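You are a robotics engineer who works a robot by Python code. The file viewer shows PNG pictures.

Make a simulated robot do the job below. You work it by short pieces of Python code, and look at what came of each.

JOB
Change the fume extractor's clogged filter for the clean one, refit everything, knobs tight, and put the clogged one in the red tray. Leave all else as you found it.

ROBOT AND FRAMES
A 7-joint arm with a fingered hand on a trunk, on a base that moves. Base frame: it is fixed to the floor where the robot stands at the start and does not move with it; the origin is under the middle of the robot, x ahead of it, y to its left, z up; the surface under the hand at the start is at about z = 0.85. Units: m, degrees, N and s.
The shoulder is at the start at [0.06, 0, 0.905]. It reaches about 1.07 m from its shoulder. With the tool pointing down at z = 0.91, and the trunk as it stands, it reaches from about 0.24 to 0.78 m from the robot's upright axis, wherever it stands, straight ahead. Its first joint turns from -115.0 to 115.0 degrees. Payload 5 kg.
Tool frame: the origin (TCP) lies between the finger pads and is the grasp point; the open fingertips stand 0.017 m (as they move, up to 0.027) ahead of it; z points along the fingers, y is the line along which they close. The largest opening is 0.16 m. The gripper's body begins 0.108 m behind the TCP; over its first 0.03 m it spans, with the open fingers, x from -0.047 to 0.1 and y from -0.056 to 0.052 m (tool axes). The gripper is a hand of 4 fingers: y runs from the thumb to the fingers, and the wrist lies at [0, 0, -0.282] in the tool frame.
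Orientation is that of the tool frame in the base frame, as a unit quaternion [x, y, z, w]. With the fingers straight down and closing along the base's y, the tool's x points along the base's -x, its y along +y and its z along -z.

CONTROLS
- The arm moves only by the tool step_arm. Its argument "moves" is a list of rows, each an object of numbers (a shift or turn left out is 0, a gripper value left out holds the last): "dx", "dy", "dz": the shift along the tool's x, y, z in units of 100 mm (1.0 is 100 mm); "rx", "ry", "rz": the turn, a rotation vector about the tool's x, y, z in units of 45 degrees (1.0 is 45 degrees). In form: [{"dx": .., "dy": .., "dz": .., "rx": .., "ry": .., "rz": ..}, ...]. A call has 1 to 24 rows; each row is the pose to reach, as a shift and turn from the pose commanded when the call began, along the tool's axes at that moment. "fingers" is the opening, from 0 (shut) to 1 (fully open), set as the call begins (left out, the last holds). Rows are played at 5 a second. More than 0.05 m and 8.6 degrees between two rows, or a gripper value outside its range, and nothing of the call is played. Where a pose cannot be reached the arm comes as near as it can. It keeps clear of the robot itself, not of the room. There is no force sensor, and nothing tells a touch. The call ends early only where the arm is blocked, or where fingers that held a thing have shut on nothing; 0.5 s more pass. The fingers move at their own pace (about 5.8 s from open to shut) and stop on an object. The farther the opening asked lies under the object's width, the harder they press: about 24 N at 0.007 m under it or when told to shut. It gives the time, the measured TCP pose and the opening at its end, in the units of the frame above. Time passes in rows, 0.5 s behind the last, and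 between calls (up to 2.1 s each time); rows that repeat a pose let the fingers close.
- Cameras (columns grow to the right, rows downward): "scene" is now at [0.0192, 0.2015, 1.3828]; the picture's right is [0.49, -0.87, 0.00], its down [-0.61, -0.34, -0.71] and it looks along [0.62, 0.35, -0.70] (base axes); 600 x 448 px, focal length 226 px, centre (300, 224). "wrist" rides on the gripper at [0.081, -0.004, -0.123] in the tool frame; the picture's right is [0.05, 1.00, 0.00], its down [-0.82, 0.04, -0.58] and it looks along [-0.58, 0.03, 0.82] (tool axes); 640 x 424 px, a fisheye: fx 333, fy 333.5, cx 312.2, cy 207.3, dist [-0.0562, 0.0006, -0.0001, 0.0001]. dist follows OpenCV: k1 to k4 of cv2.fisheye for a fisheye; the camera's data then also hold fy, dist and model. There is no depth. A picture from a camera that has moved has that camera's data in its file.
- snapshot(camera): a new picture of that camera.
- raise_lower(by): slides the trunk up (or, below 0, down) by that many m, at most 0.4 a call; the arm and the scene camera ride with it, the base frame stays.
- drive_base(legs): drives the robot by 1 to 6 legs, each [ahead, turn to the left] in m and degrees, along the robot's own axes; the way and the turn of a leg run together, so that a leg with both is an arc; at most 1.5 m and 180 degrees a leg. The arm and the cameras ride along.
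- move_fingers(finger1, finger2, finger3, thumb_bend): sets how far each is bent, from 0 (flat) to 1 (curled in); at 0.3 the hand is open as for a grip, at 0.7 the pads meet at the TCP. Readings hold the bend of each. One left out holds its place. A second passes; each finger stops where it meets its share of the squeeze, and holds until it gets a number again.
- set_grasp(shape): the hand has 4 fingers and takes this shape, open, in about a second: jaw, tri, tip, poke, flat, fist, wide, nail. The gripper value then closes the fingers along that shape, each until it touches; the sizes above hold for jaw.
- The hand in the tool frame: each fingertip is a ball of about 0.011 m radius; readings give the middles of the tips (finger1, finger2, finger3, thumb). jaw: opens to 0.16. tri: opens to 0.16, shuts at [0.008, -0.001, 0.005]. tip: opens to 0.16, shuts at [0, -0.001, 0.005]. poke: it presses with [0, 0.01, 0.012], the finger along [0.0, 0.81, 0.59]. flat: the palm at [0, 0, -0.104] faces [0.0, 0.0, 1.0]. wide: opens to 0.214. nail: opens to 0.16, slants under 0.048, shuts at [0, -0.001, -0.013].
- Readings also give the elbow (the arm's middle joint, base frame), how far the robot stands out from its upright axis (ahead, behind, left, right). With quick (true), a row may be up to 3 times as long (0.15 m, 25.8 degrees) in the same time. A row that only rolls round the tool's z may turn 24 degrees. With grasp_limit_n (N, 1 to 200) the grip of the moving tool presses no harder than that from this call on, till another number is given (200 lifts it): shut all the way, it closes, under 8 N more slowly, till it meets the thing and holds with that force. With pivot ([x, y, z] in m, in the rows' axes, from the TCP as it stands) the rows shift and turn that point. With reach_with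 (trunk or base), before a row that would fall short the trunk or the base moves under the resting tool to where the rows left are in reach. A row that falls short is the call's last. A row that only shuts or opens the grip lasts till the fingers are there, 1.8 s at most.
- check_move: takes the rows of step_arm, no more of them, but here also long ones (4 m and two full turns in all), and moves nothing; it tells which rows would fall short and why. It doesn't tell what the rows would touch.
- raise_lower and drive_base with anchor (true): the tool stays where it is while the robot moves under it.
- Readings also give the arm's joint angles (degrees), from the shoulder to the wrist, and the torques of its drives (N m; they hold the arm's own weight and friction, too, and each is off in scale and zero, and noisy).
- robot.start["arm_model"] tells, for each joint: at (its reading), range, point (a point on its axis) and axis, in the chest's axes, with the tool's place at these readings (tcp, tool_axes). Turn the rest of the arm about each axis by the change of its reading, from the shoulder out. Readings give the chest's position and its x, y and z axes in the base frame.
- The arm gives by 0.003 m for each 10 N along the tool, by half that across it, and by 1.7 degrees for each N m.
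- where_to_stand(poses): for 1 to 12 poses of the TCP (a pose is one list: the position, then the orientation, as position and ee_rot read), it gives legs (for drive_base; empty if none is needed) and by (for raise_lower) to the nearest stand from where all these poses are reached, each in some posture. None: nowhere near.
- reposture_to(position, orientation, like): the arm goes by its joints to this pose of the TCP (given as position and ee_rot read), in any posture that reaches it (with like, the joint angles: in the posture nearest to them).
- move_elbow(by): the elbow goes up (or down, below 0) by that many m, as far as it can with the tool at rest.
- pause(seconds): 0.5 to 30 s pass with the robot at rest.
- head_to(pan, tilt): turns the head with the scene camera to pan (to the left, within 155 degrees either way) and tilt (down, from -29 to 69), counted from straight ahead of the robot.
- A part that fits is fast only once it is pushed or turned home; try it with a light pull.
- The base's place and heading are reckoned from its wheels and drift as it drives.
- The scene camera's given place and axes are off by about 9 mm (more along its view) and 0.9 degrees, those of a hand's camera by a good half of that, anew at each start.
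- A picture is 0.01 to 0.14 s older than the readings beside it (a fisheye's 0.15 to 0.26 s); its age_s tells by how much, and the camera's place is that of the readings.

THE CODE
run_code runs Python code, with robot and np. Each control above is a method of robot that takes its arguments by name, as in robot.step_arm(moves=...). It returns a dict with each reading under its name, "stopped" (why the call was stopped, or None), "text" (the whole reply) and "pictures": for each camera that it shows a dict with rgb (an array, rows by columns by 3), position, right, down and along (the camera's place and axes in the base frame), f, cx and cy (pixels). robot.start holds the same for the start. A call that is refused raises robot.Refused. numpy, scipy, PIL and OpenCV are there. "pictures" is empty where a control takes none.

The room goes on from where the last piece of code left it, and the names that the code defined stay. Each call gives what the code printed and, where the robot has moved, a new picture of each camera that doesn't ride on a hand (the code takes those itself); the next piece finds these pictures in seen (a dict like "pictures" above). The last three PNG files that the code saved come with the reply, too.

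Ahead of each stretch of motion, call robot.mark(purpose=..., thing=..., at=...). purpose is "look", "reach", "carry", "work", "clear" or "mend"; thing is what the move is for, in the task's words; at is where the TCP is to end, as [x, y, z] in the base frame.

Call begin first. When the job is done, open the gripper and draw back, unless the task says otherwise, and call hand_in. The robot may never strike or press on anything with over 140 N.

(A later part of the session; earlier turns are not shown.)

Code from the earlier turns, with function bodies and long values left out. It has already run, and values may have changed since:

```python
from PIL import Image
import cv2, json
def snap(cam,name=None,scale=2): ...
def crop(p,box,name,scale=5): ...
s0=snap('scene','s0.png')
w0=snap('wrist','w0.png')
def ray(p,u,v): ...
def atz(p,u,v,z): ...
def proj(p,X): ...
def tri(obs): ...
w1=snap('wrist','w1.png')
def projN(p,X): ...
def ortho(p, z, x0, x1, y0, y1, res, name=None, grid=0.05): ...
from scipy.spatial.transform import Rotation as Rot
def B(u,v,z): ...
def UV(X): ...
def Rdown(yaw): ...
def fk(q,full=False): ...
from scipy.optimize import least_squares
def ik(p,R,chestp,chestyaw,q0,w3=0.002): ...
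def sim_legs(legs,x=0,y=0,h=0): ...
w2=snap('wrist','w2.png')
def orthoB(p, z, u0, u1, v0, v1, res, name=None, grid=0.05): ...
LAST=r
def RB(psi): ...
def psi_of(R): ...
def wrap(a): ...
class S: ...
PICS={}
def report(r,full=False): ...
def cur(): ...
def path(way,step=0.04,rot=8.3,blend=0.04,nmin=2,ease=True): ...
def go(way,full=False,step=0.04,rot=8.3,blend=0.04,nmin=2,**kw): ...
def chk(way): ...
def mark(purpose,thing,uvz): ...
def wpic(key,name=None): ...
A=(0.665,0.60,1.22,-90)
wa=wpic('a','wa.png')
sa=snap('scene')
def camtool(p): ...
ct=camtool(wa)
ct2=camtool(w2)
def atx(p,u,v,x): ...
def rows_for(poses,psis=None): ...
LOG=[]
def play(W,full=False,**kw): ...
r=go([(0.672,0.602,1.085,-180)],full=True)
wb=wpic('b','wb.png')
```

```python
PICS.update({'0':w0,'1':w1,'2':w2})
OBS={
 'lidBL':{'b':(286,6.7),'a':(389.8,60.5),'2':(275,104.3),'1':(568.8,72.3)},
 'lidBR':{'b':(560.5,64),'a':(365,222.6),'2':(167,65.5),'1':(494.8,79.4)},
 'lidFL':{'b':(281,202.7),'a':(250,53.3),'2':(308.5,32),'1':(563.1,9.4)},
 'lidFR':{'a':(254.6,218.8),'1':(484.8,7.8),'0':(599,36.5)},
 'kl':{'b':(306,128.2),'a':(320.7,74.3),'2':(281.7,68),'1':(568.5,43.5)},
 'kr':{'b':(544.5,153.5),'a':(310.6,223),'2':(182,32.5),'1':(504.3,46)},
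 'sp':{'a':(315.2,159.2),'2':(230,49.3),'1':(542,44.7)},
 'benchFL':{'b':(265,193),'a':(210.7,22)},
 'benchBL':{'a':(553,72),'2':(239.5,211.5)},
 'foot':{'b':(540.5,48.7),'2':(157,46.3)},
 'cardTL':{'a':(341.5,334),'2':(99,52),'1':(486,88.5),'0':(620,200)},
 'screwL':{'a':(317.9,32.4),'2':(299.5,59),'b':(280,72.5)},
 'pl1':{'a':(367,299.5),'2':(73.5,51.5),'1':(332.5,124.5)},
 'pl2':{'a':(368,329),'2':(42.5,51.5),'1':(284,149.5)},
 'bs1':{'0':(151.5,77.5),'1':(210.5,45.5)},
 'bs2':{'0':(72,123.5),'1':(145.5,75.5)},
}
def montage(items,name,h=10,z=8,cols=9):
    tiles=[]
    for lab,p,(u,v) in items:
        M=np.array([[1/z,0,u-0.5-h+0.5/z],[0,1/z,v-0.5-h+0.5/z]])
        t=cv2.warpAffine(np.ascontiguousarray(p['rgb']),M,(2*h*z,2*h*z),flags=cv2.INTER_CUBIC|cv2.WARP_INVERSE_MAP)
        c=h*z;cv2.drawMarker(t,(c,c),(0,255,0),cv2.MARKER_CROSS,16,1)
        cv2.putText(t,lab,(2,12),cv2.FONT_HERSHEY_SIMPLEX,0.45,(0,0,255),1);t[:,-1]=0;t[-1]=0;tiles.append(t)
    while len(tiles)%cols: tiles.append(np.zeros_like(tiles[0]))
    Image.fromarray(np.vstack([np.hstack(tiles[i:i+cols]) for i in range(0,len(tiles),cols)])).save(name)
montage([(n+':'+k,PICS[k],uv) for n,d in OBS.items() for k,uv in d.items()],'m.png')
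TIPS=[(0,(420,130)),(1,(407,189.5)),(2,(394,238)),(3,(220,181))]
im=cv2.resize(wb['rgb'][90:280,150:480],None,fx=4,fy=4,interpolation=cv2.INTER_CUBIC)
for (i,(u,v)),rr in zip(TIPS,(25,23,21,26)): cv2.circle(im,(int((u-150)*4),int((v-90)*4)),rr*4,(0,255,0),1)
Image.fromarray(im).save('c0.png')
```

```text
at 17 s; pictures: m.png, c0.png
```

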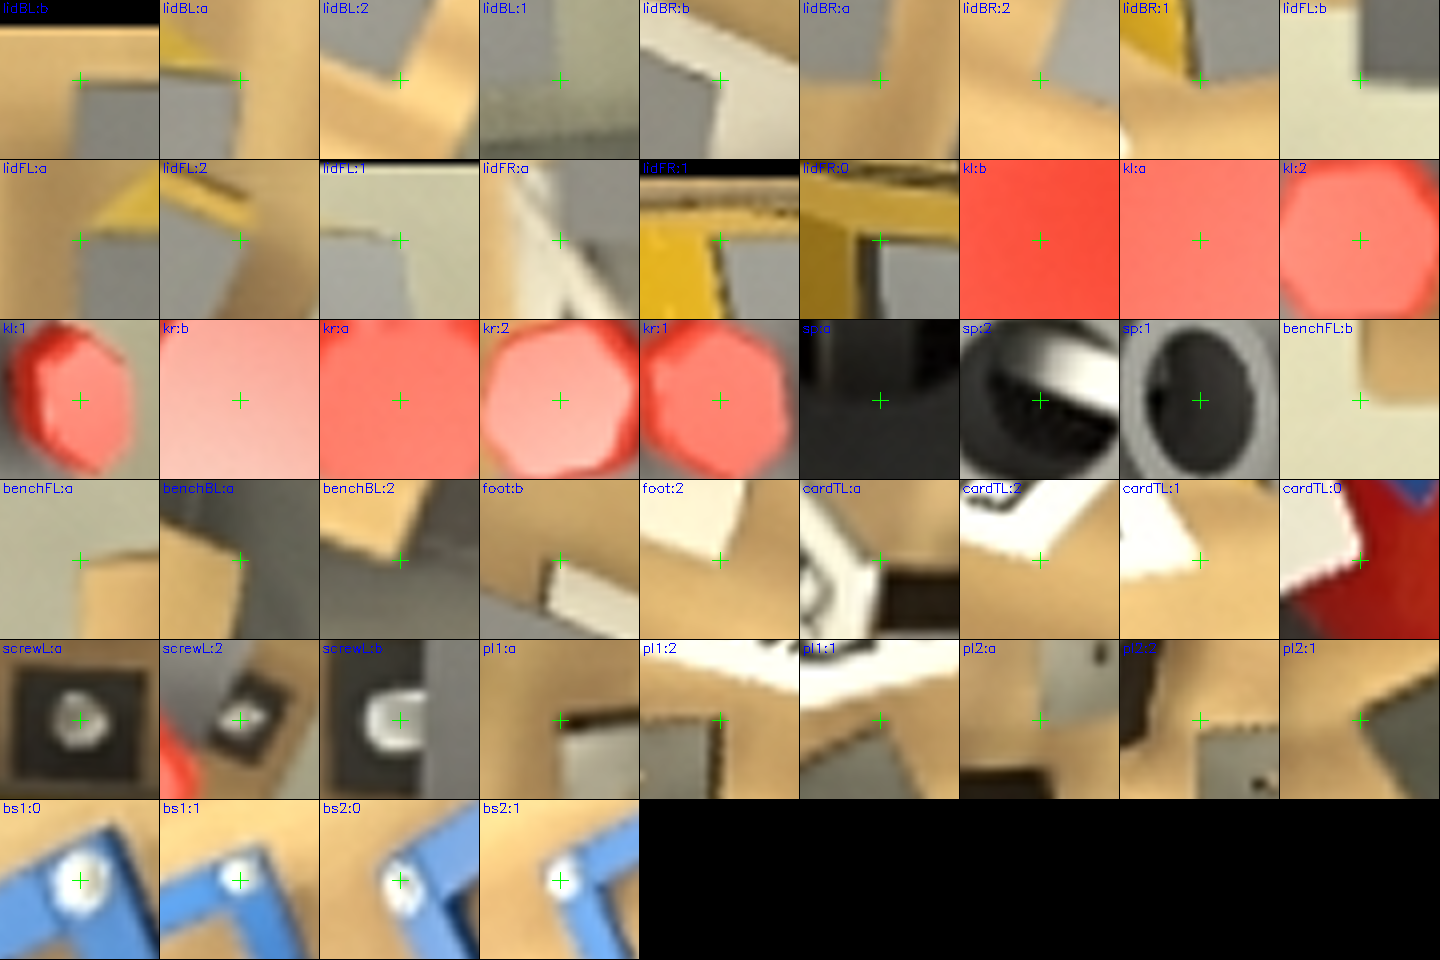

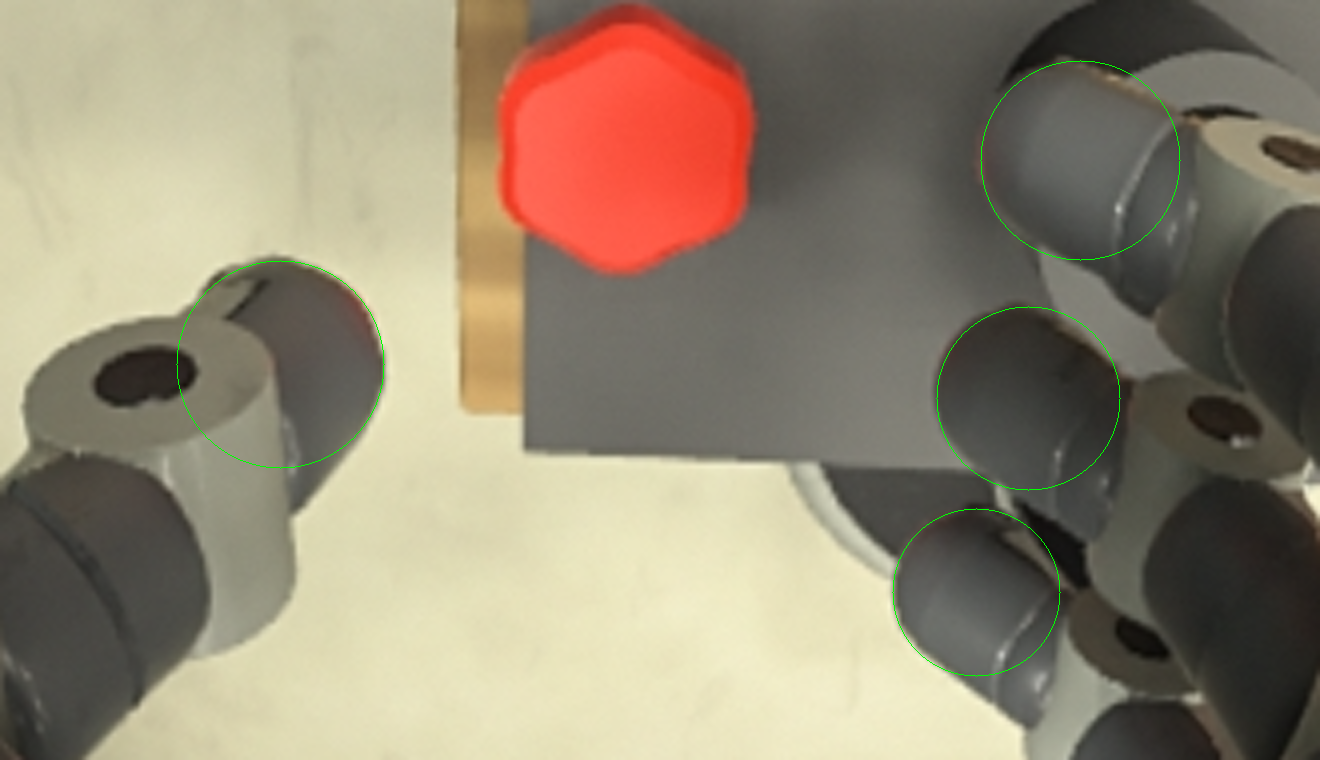

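```python
w0['tcp']=(np.array(robot.start['position']),Rot.from_quat(robot.start['ee_rot']))
cts=[camtool(p) for p in(w0,w2,wa,wb)]
print([c['position'] for c in cts])
MP=np.array([0.081,-0.004,-0.123])
MR=Rot.from_matrix([np.stack([c['right'],c['down'],c['along']],1) for c in cts]).mean()
def camR(p): return Rot.from_matrix(np.stack([p['right'],p['down'],p['along']],1))
def tcp_of(p):
    R=camR(p)*MR.inv(); t=p['position']-R.apply(MP)
    if 'tcp' in p:
        return (t*0.6+p['tcp'][0]*0.4),Rot.concatenate([R,p['tcp'][1]]).mean([0.6,0.4])
    return t,R
for k in '02ab':
    p=PICS[k];R=camR(p)*MR.inv(); print(k,UV(p['position']-R.apply(MP)),UV(p['tcp'][0]))
OBS['lidBL']={'b':(285.6,7.1),'a':(389.9,60.4),'2':(274.7,104.0),'1':(568.8,72.3)}
OBS['lidBR']['2']=(166.5,65.3);OBS['lidBR']['b']=(560.6,64.1)
OBS['lidFL']={'b':(281,202.9),'a':(250,52.4),'2':(309.3,31.9),'1':(563.0,9.2)}
OBS['lidFR']={'1':(485,7.7),'0':(599,36.6)}
OBS['benchFL']={'b':(265.2,193.5),'a':(210.7,22)}
OBS['foot']={'b':(540.2,48.7),'2':(157.2,46.3)}
OBS['cardTL']['2']=(99.2,51.6)
del OBS['pl1'],OBS['pl2'],OBS['screwL']['b']
def mkcam(p,t,R,m):
    Rc=R*MR*Rot.from_rotvec(m[3:]);M=Rc.as_matrix()
    q=dict(p);q.update(position=t+R.apply(MP+m[:3]),right=M[:,0],down=M[:,1],along=M[:,2]);return q
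TIPP=np.array([[0.03,0.0423,0.006],[0,0.0423,0.006],[-0.03,0.0423,0.006],[0,-0.0442,0.0038]])
def BA(OBS,flat=('benchFL','benchBL'),verbose=True):
    names=list(OBS);keys=sorted({k for d in OBS.values() for k in d})
    base={k:tcp_of(PICS[k]) for k in keys}
    X0=np.array([tri([(PICS[k],*uv) for k,uv in OBS[n].items()])[0] for n in names])
    def cams(x):
        out={}
        for i,k in enumerate(keys):
            t,R=base[k];d=x[9+6*i:15+6*i]
            t=t+d[:3];R=Rot.from_rotvec(d[3:])*R
            if k in('0','1'):
                D=Rot.from_rotvec([0,0,x[8]]);t=D.apply(t)+[x[6],x[7],0];R=D*R
            out[k]=mkcam(PICS[k],t,R,x[:6])
        return out
    o=9+6*len(keys)
    def f(x):
        C=cams(x);X=x[o:].reshape(-1,3);res=[]
        for n,Xi in zip(names,X):
            for k,uv in OBS[n].items(): res+=list((proj(C[k],Xi)-uv)/0.4)
        c=mkcam(wa,np.zeros(3),Rot.identity(),x[:6])
        for i,uv in TIPS: res+=list((proj(c,TIPP[i])-uv)/1.5)
        res+=list(x[:3]/0.004)+list(x[3:6]/0.007)+list(x[6:8]/0.01)+[x[8]/0.02]
        for i in range(len(keys)): res+=list(x[9+6*i:12+6*i]/0.0005)+list(x[12+6*i:15+6*i]/0.001)
        res.append((X[names.index(flat[0])][2]-X[names.index(flat[1])][2])/0.0005)
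        for n in('lidBR','lidFL','lidFR'): res.append((X[names.index(n)][2]-X[names.index('lidBL')][2])/0.0003)
        res.append((X[names.index('kl')][2]-X[names.index('kr')][2])/0.0003)
        return np.array(res)
    s=least_squares(f,np.r_[np.zeros(o),X0.ravel()],x_scale=0.001)
    cov=np.linalg.inv(s.jac.T@s.jac);sd=np.sqrt(np.diag(cov))
    C=cams(s.x);X=dict(zip(names,s.x[o:].reshape(-1,3)))
    if verbose:
        print('cost',2*s.cost,'dof',len(s.fun)-len(s.x),'mount',s.x[:3]*1000,np.degrees(s.x[3:6]),'sd',sd[:6]*1000,'drift',s.x[6:9])
        for i,n in enumerate(names): print(n,UV(X[n]),np.round(sd[o+3*i:o+3*i+3]*1000,1),{k:np.round(proj(C[k],X[n])-uv,1).tolist() for k,uv in OBS[n].items()})
        c=mkcam(wa,np.zeros(3),Rot.identity(),s.x[:6]);print([np.round(proj(c,TIPP[i])-uv,1) for i,uv in TIPS])
    return s.x[:6],C,X
MOUNT,CAMS,PTS=BA(OBS)
def cal(p): return mkcam(p,*tcp_of(p),MOUNT)
```

```text
[array([ 0.0818, -0.0057, -0.1246]), array([ 0.0796, -0.005 , -0.1224]), array([ 0.082 , -0.0041, -0.1227]), array([ 0.0815, -0.0028, -0.1208])]
0 [0.625  0.0712 1.1433] [0.6262 0.0724 1.1416]
2 [0.627  0.6366 1.441 ] [0.6254 0.6371 1.4417]
a [0.6671 0.6016 1.2204] [0.6675 0.6005 1.2208]
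b [0.6737 0.6029 1.0859] [0.6732 0.6042 1.088 ]
cost 43.1768895128408 dof 53 mount [-3.096  -3.6975  1.9539] [-0.3882  0.6948 -0.0588] sd [0.5848 0.6048 0.7994 1.4916 3.0944 4.1885] drift [ 0.0011 -0.0007  0.0014]
lidBL [0.7491 0.6248 0.994 ] [0.5 0.6 1.2] {'b': [-0.1, 0.1], 'a': [-0.2, 0.1], '2': [-0.2, 0.7], '1': [-0.6, -0.3]}
lidBR [0.7504 0.4074 0.994 ] [1.  1.1 1.2] {'b': [0.1, 0.0], 'a': [-0.3, -0.0], '2': [0.3, 0.1], '1': [-0.0, 0.4]}
lidFL [0.602  0.6242 0.9941] [0.5 0.5 1.2] {'b': [0.1, -0.2], 'a': [-0.0, 0.2], '2': [0.6, -0.0], '1': [0.1, 0.1]}
lidFR [0.6034 0.4062 0.994 ] [1.3 1.1 1.3] {'1': [-0.3, 0.2], '0': [0.3, -0.1]}
kl [0.6755 0.6079 1.0194] [0.4 0.4 1.2] {'b': [0.2, -0.2], 'a': [-0.3, -0.4], '2': [-0.2, -0.2], '1': [0.4, -0.1]}
kr [0.6768 0.4233 1.0193] [1.  0.9 1.2] {'b': [-0.3, 0.4], 'a': [0.5, 0.2], '2': [-0.1, 0.1], '1': [-0.1, 0.1]}
sp [0.6759 0.5165 1.0274] [0.7 0.7 1.5] {'a': [0.0, -0.1], '2': [-0.1, -0.1], '1': [0.1, -0.0]}
benchFL [0.5203 0.6531 0.858 ] [1.5 1.  3. ] {'b': [0.1, 0.1], 'a': [0.1, -0.1]}
benchBL [1.1049 0.6553 0.858 ] [2.6 2.4 3.1] {'a': [0.3, -0.4], '2': [-0.5, -0.4]}
foot [0.7591 0.3231 0.8592] [1.7 2.2 3.2] {'b': [0.1, -0.1], '2': [0.2, -0.1]}
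cardTL [0.7199 0.3216 1.1155] [1.4 1.2 1.1] {'a': [0.0, 0.2], '2': [0.0, 0.2], '1': [-0.0, 0.2], '0': [-0.0, -0.3]}
screwL [0.6758 0.6362 0.8636] [0.8 0.7 6.2] {'a': [0.0, 0.0], '2': [0.0, -0.0]}
bs1 [ 0.5685 -0.1343  0.8552] [4.2 2.9 6.2] {'0': [0.1, 0.1], '1': [-0.1, -0.2]}
bs2 [ 0.5684 -0.3121  0.8532] [5.1 3.7 4.7] {'0': [0.1, 0.2], '1': [-0.2, -0.3]}
[array([-0.3, -0.3]), array([-0.5, -0.9]), array([-0.2, -0.6]), array([-1.4,  1.4])]
at 17 s; pictures: none, as the robot has not moved
```

```python
def overlay(p,curves,name=None,z=6,box=None,pad=15):
    uvs=[projN(p,np.array([B(*q) for q in c])) for c in curves]
    if box is None:
        al=np.vstack(uvs);box=(int(max(0,al[:,0].min()-pad)),int(max(0,al[:,1].min()-pad)),int(min(p['rgb'].shape[1],al[:,0].max()+pad)),int(min(p['rgb'].shape[0],al[:,1].max()+pad)))
    im=cv2.resize(p['rgb'][box[1]:box[3],box[0]:box[2]],None,fx=z,fy=z,interpolation=cv2.INTER_CUBIC)
    cols=[(0,255,0),(0,255,255),(255,255,0),(255,0,255),(0,128,255),(255,255,255)]
    for i,uv in enumerate(uvs):
        cv2.polylines(im,[np.round(((uv-box[:2])*z-0.5)*16).astype(np.int32)],False,cols[i%6],1,cv2.LINE_AA,4)
    if name: Image.fromarray(im).save(name)
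    return im
def hexa(u,v,z,af=0.04,a=0): return [(u+af/np.sqrt(3)*np.cos(t),v+af/np.sqrt(3)*np.sin(t),z) for t in np.radians(np.arange(0,361,60)+a)]
def circ(u,v,z,r): return [(u+r*np.cos(t),v+r*np.sin(t),z) for t in np.radians(np.arange(0,361,10))]
def rect(u,v,z,du,dv,a=0):
    c=np.array([[1,1],[1,-1],[-1,-1],[-1,1],[1,1]])*[du/2,dv/2];a=np.radians(a)
    c=c@np.array([[np.cos(a),np.sin(a)],[-np.sin(a),np.cos(a)]])
    return [(u+q[0],v+q[1],z) for i in range(4) for q in np.linspace(c[i],c[i+1],15)]
def side(ims,name):
    h=max(i.shape[0] for i in ims)
    Image.fromarray(np.hstack([np.pad(i,((0,h-i.shape[0]),(0,4),(0,0))) for i in ims])).save(name)
KL=np.array([0.6755,0.6079]);KR=np.array([0.6768,0.4233]);SP=np.array([0.676,0.516])
side([overlay(CAMS['0'],[hexa(*KR,1.017),hexa(*KR,1.007),circ(*KR,0.994,0.01)],z=8),overlay(CAMS['b'],[hexa(*KR,1.017),hexa(*KR,1.007),circ(*KR,0.994,0.01)],z=8)],'c0.png')
side([overlay(CAMS['b'],[hexa(*KL,1.017),hexa(*KL,1.007)],z=6),overlay(CAMS['a'],[circ(*SP,1.0274,0.029),circ(*SP,0.994,0.029),hexa(*KR,1.017),hexa(*KR,1.007)],z=6)],'c1.png')
crop(s0,(190,150,280,190),'c2.png',14)
```

```text
at 17 s; pictures: c0.png, c1.png, c2.png
```

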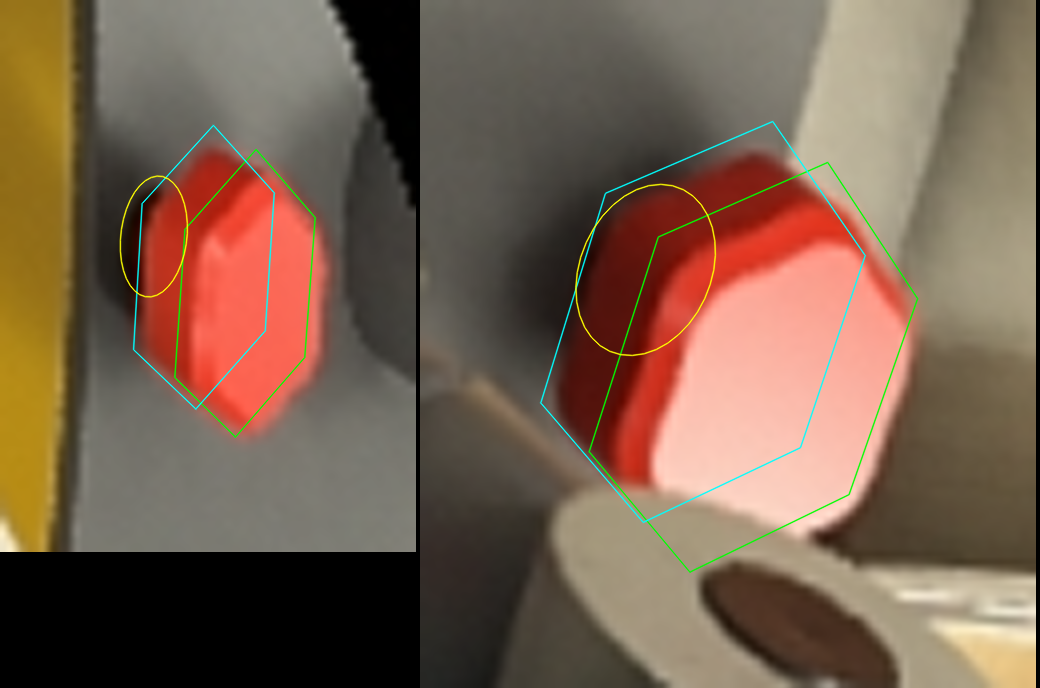

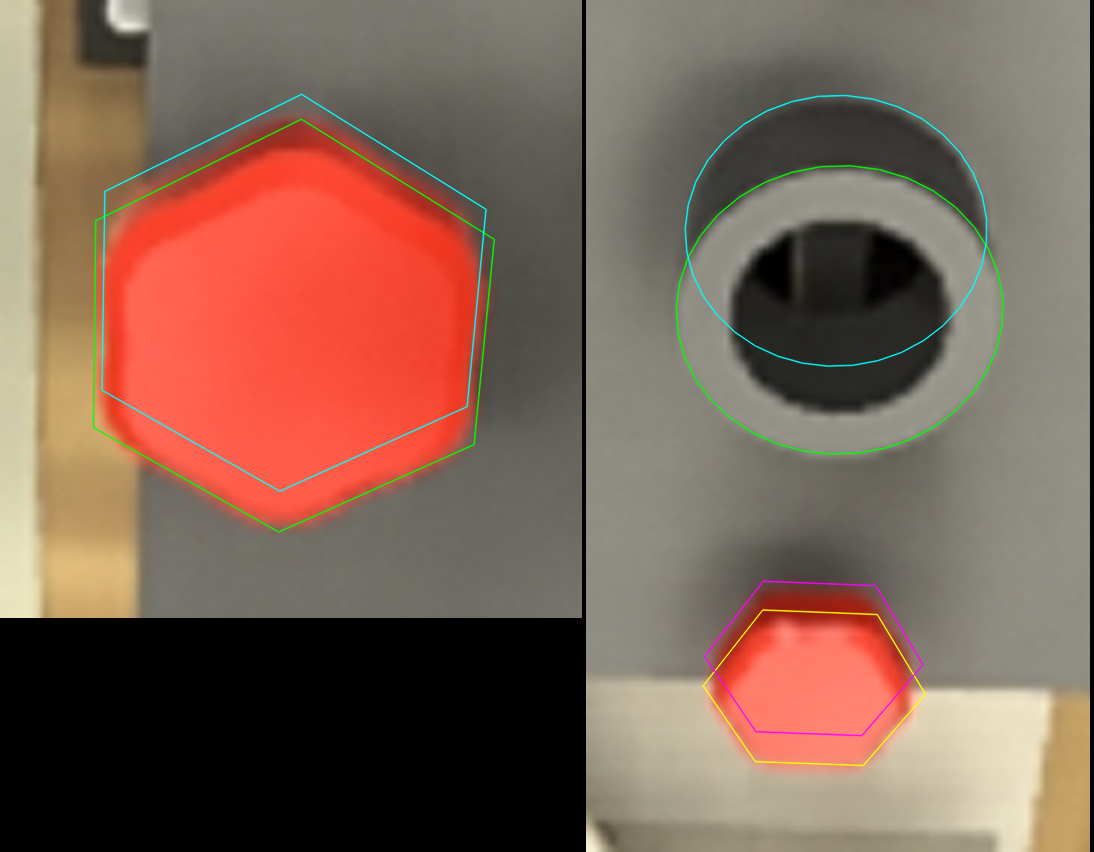

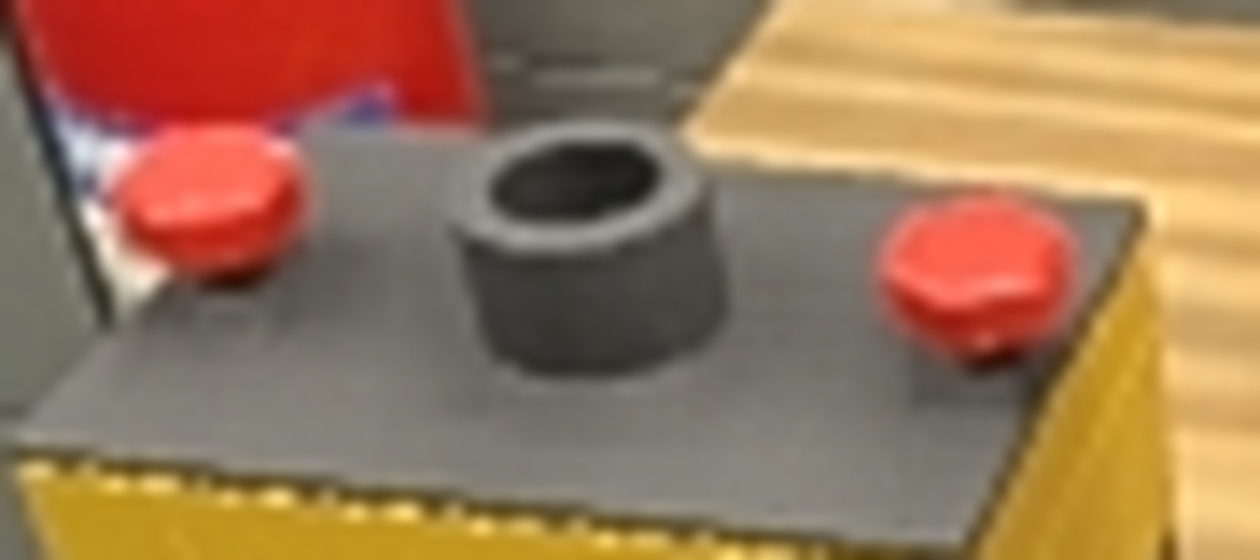

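```python
CT=mkcam(wb,np.zeros(3),Rot.identity(),MOUNT)
def fitcap(obs):
    s=least_squares(lambda p:np.concatenate([proj(CT,[x+p[0],p[1],p[2]])-uv for x,uv in obs]),[0.012,0.06,-0.01]);return s.x,s.fun
print(fitcap([(0.03,(475,128.8)),(0,(455,194.5)),(-0.03,(435,250.5))]))
for x in(0.041,0.042,0.043):
    print('f1 pip',atx(CT,548,184.5,x),'outer',atx(CT,576,203,x),'dip',atx(CT,475,128.5,x),'dip outer',atx(CT,499.5,140,x),atx(CT,449,123,x))
for x in(0.012,0.014,0.016):
    print('th pip',atx(CT,104,239,x),'outer',atx(CT,71,258,x),'dip',atx(CT,185.5,183.5,x),atx(CT,155,192,x))
crop(wb,(360,90,620,350),'c0.png',4)
```

```text
(array([ 0.0121,  0.0555, -0.0166]), array([-0.2897, -0.5052, -0.0428,  1.0118,  0.4019, -0.4952]))
f1 pip [ 0.041   0.0676 -0.0522] outer [ 0.041   0.0744 -0.0614] dip [ 0.041   0.0575 -0.0136] dip outer [ 0.041   0.0648 -0.0218] [ 0.041   0.0465 -0.012 ]
f1 pip [ 0.042   0.0655 -0.054 ] outer [ 0.042   0.0721 -0.0631] dip [ 0.042   0.0557 -0.0165] dip outer [ 0.042   0.0628 -0.0245] [ 0.042  0.045 -0.015]
f1 pip [ 0.043   0.0635 -0.0559] outer [ 0.043   0.0699 -0.0647] dip [ 0.043   0.054  -0.0194] dip outer [ 0.043   0.0609 -0.0271] [ 0.043   0.0436 -0.0179]
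th pip [ 0.012  -0.0718 -0.052 ] outer [ 0.012  -0.081  -0.0627] dip [ 0.012  -0.0519 -0.0169] [ 0.012  -0.0628 -0.0235]
th pip [ 0.014  -0.0699 -0.0541] outer [ 0.014  -0.0788 -0.0645] dip [ 0.014  -0.0505 -0.0201] [ 0.014  -0.0611 -0.0265]
th pip [ 0.016  -0.0679 -0.0562] outer [ 0.016  -0.0765 -0.0663] dip [ 0.016  -0.0492 -0.0232] [ 0.016  -0.0594 -0.0294]
at 17 s; pictures: c0.png
```

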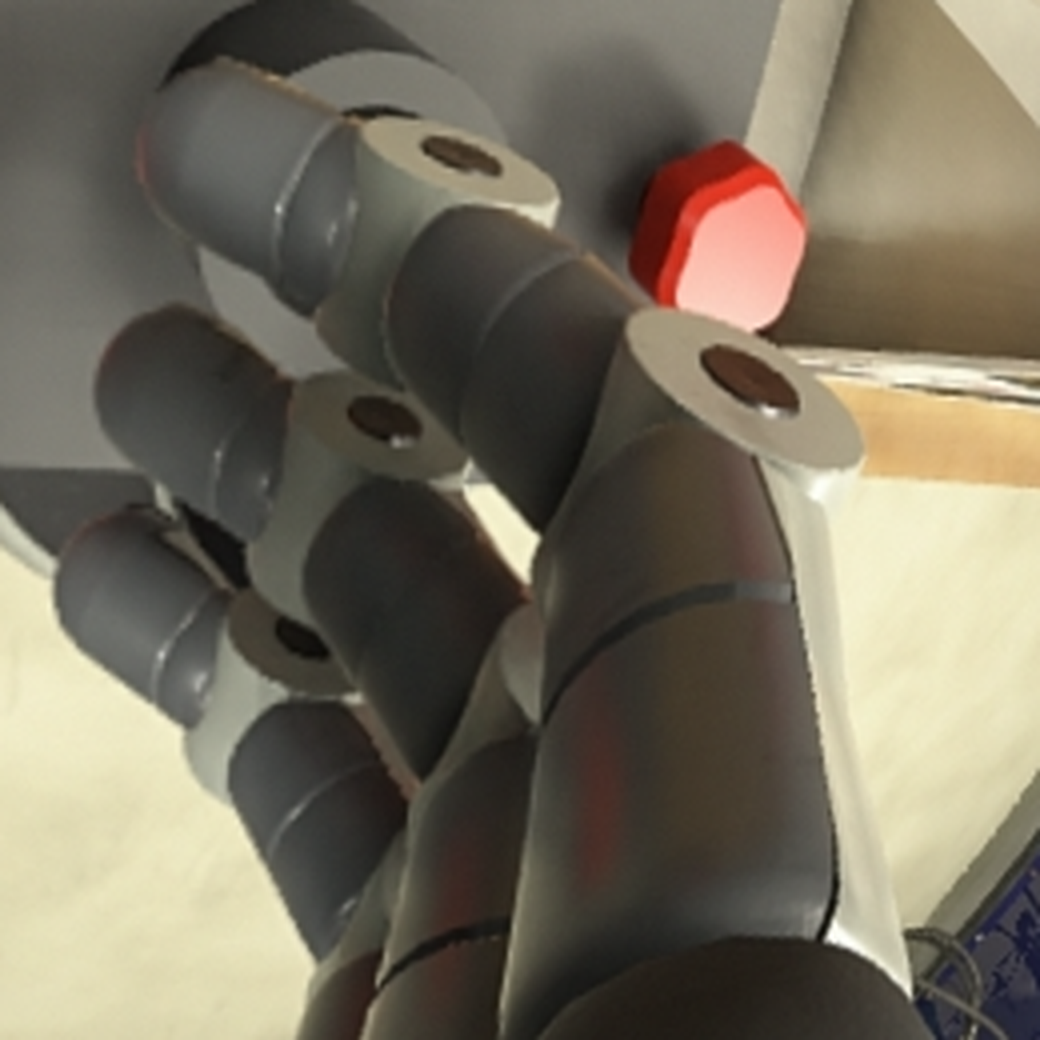

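```python
SAMP=[]
def addsamp(p):
    R=camR(p)*MR.inv();SAMP.append([p['cmd'][0].copy(),p['cmd'][1],p['position']-R.apply(MP),R])
    SAMP.append([p['cmd'][0].copy(),p['cmd'][1],p['tcp'][0],p['tcp'][1]])
w2['cmd']=w2['tcp']
for p in(w2,wa,wb): addsamp(p)
def resync():
    def f(x):
        D=Rot.from_rotvec(x[3:]);res=[]
        for cp,cR,mp,mR in SAMP:
            res+=list((D.apply(cp-S.p)+S.p+x[:3]-mp)/0.0008)+list((D*cR*mR.inv()).as_rotvec()/0.002)
        return res
    x=least_squares(f,np.zeros(6),x_scale=0.001).x;D=Rot.from_rotvec(x[3:]);c=S.p.copy()
    for s_ in SAMP: s_[0]=D.apply(s_[0]-c)+c+x[:3];s_[1]=D*s_[1]
    S.p=S.p+x[:3];S.R=D*S.R;S.psi+=np.degrees(x[5]);print('resync',UV(x[:3])*1000,np.degrees(UV(x[3:])))
resync()
ZK=1.018
r=go([(*KL,1.045,-180),(*KL,ZK,-180)],full=True,step=0.018,blend=0.01,fingers=0.052/0.16)
wc=wpic('c','wc.png');addsamp(wc)
overlay(cal(wc),[hexa(*KL,1.017,0.038),hexa(*KL,1.007,0.038),circ(*KL,0.994,0.009)],'c0.png',z=5,pad=60)
```

```text
resync [1.9389 0.7137 0.7937] [-0.0234 -0.1519 -0.0778]
t 18.6 uvz [0.6769 0.6077 1.0174] err mm [ 1.4 -0.2 -0.6] rot err [-0.19  0.26 -0.07] open 0.0526 stopped None
   q [-41.0, 36.5, -25.1, 92.8, 0.4, 64.5, 104.6] tau [1.02, -28.89, -4.7, -8.84, -0.26, 0.21, 0.07] chest z 1.206
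   tips [[0.03, 0.0364, 0.0063], [0.0005, 0.0358, 0.0059], [-0.0298, 0.0356, 0.0059], [0.0002, -0.0387, 0.0036]] bend [0.57, 0.57, 0.57, 0.57]
at 19 s; pictures: scene, wc.png, c0.png
```

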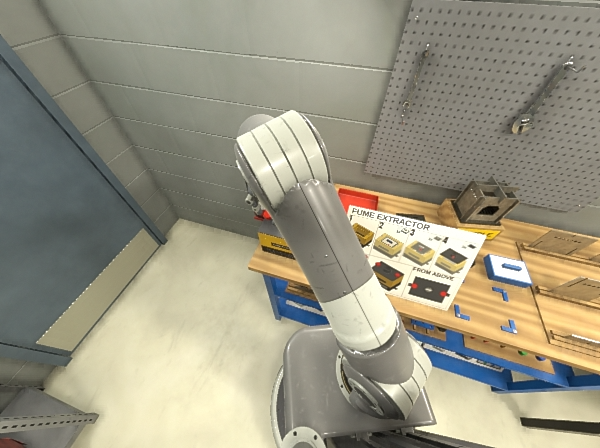

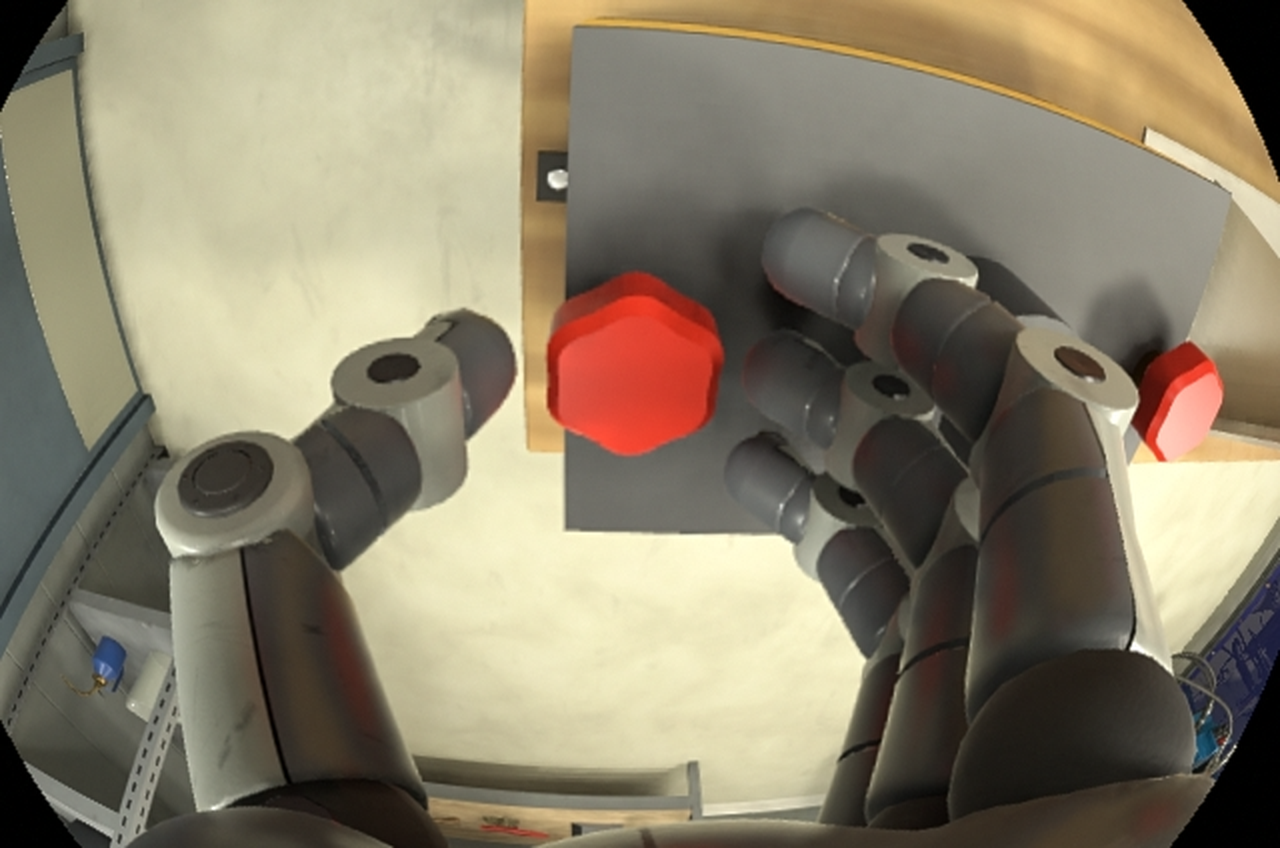

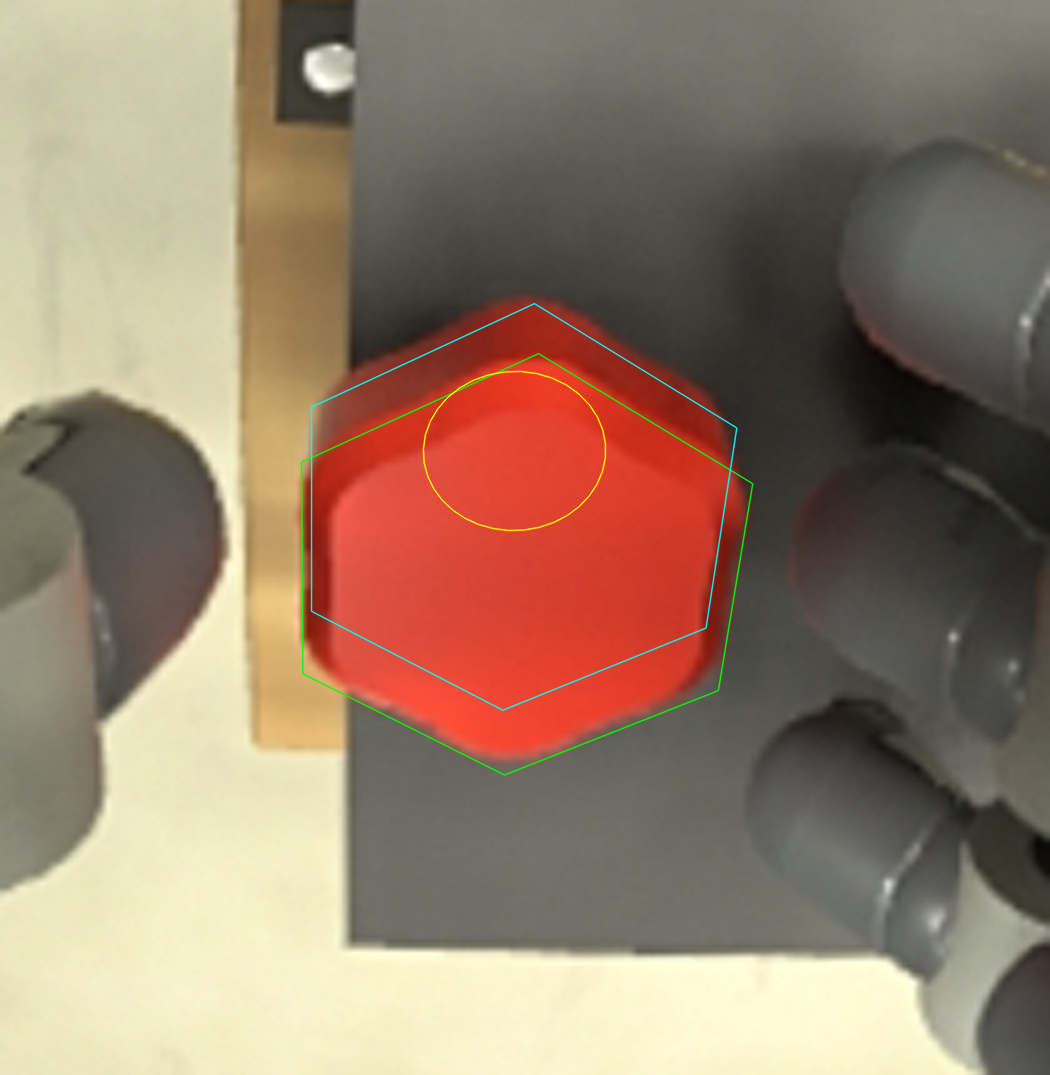

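```python
def grip(f,full=True,**kw): return play([cur()],full,fingers=f,**kw)
r=grip(0.0)
wd=wpic('d','wd.png')
```

```text
t 22.1 uvz [0.6747 0.6109 1.0186] err mm [-0.8  3.   0.6] rot err [-0.21  0.15  0.04] open 0.0188 stopped None
   q [-41.2, 36.6, -25.1, 92.5, 0.3, 64.7, 104.8] tau [3.77, -27.42, -6.53, -8.0, -1.28, 0.97, -0.16] chest z 1.2059
   tips [[0.03, -0.0043, 0.0019], [0.0009, 0.0312, 0.0067], [-0.0304, -0.0019, 0.0016], [0.0002, -0.0259, 0.003]] bend [0.75, 0.6, 0.75, 0.62]
at 22 s; pictures: scene, wd.png
```

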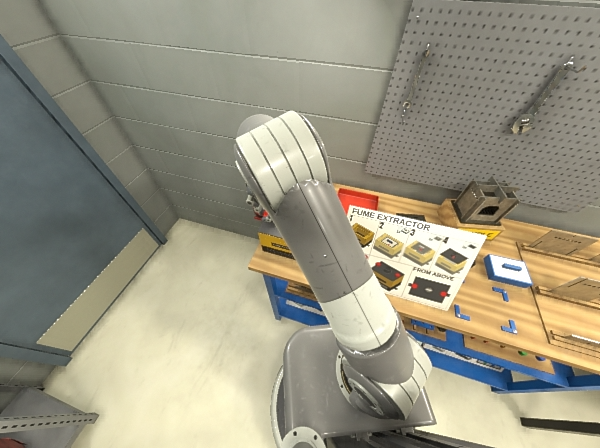

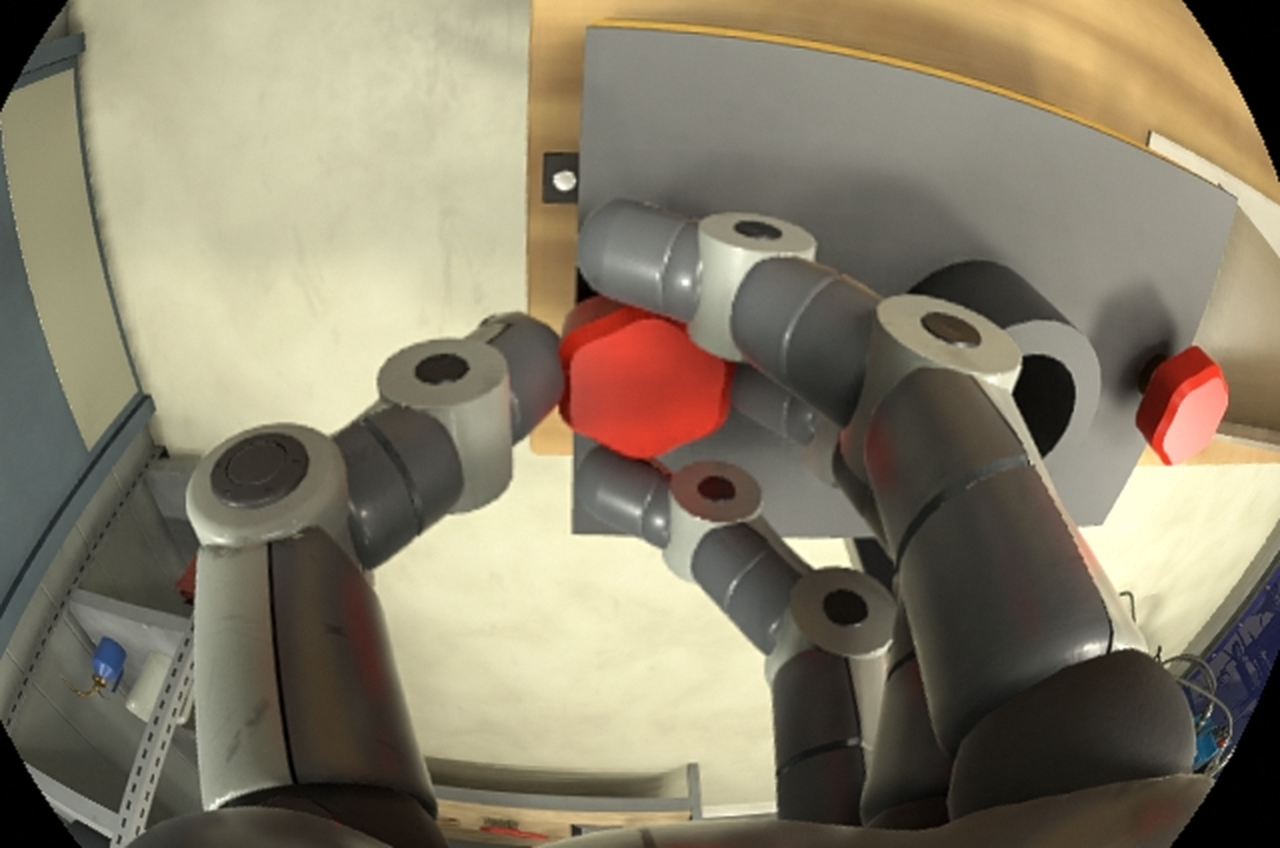

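```python
mark("work","left knob",(*KL,ZK))
r=go([(*KL,ZK,-60)],full=True,rot=16)
we=wpic('e','we.png')
overlay(cal(we),[hexa(*KL,1.017,0.038),hexa(*KL,1.007,0.038)],'c0.png',z=5,pad=60)
```

```text
t 24.3 uvz [0.6729 0.6068 1.0192] err mm [-2.6 -1.1  1.2] rot err [ 0.02 -0.16 -0.16] open 0.0186 stopped None
   q [-21.1, 33.6, 2.6, 93.7, -18.6, 61.7, 0.3] tau [3.73, -30.16, -1.85, -12.65, -0.57, -1.38, -0.13] chest z 1.2055
   tips [[0.0297, -0.0041, 0.0008], [0.0003, 0.0306, 0.0056], [-0.0297, -0.0012, 0.0035], [0.0002, -0.0259, 0.003]] bend [0.75, 0.6, 0.74, 0.62]
at 24 s; pictures: scene, we.png, c0.png
```

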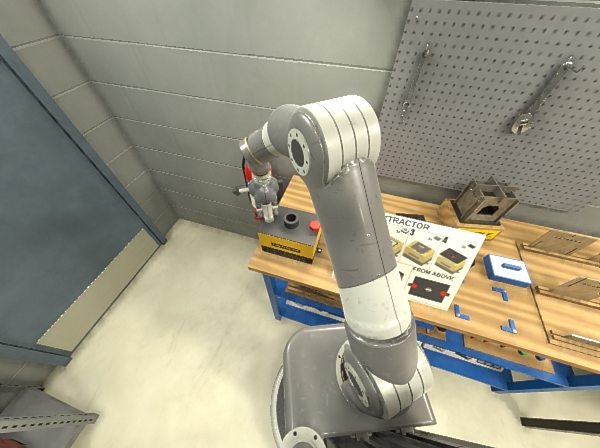

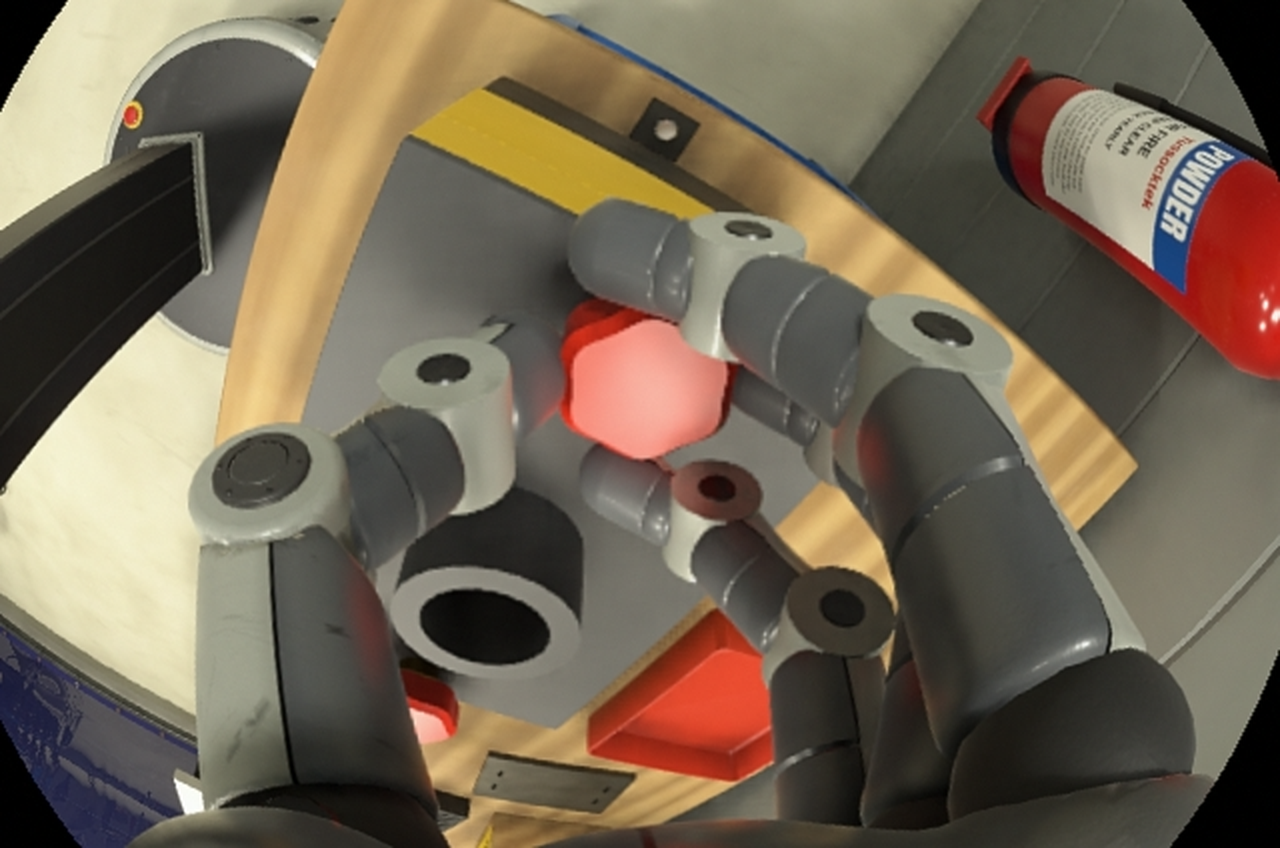

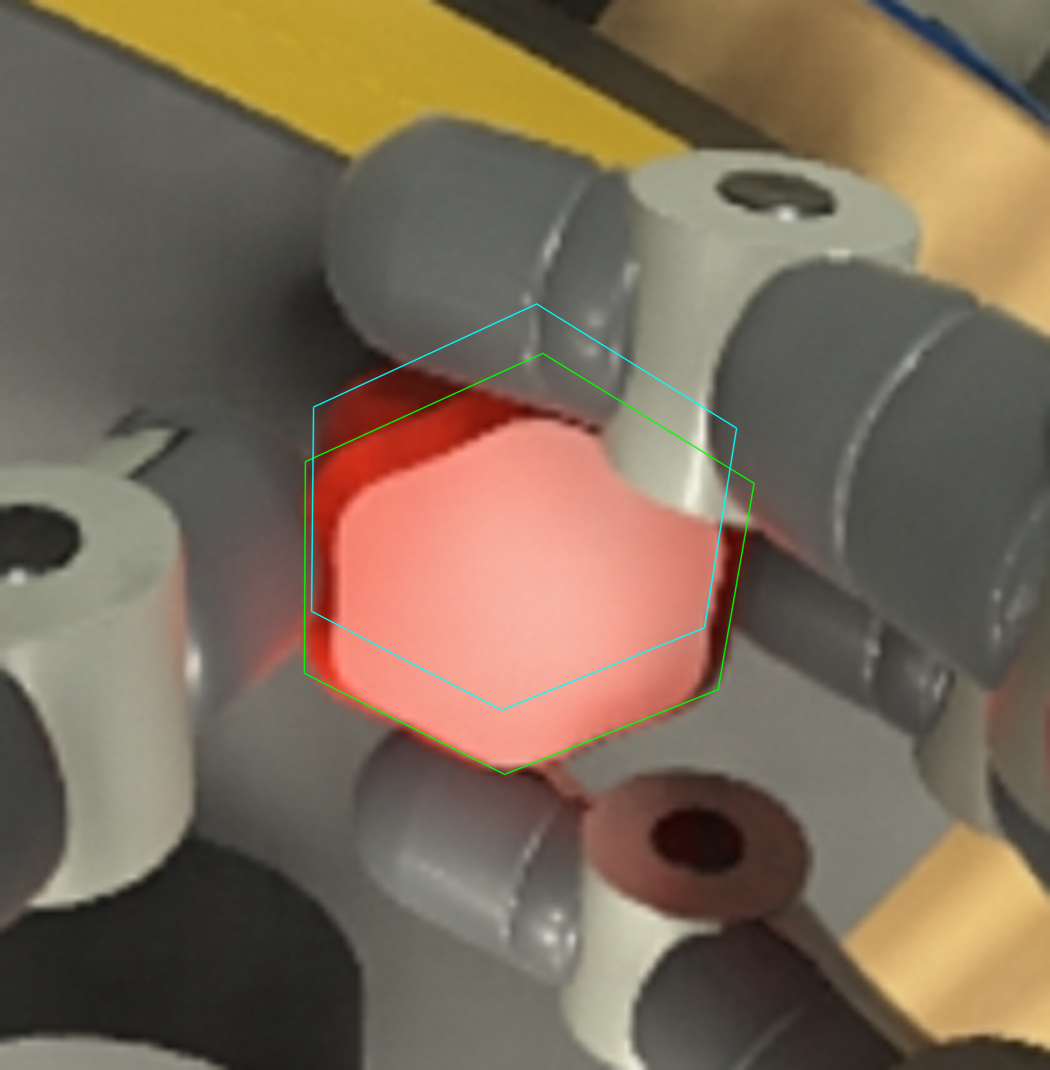

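```python
def ytool(psi): return np.array([-np.sin(np.radians(psi)),np.cos(np.radians(psi))])
def xtool(psi): return -np.array([np.cos(np.radians(psi)),np.sin(np.radians(psi))])
def turnrows(K,psi1,z1,rot=22,off=0.002,z0=None,psi0=None):
    c=cur();psi0=c[3] if psi0 is None else psi0;z0=c[2] if z0 is None else z0
    T=abs(psi1-psi0)/rot;n=max(2,int(np.ceil(T))+1);w=np.ones(n);w[0]=w[-1]=0.5
    ts=np.cumsum(w)/w.sum()
    return [(*(K-off*ytool(psi0+t*(psi1-psi0))),z0+t*(z1-z0),psi0+t*(psi1-psi0)) for t in ts]
try:
    r=play(turnrows(KL,90,ZK+0.003,z0=ZK+0.001),True)
except robot.Refused as e:
    print('refused',e)
wf=wpic('f','wf.png')
overlay(cal(wf),[hexa(*KL,1.017,0.038,30),hexa(*KL,1.007,0.038,30)],'c0.png',z=5,pad=60)
```

```text
refused row 1 steps farther than a row can; nothing moved
at 24 s; pictures: scene, wf.png, c0.png
```

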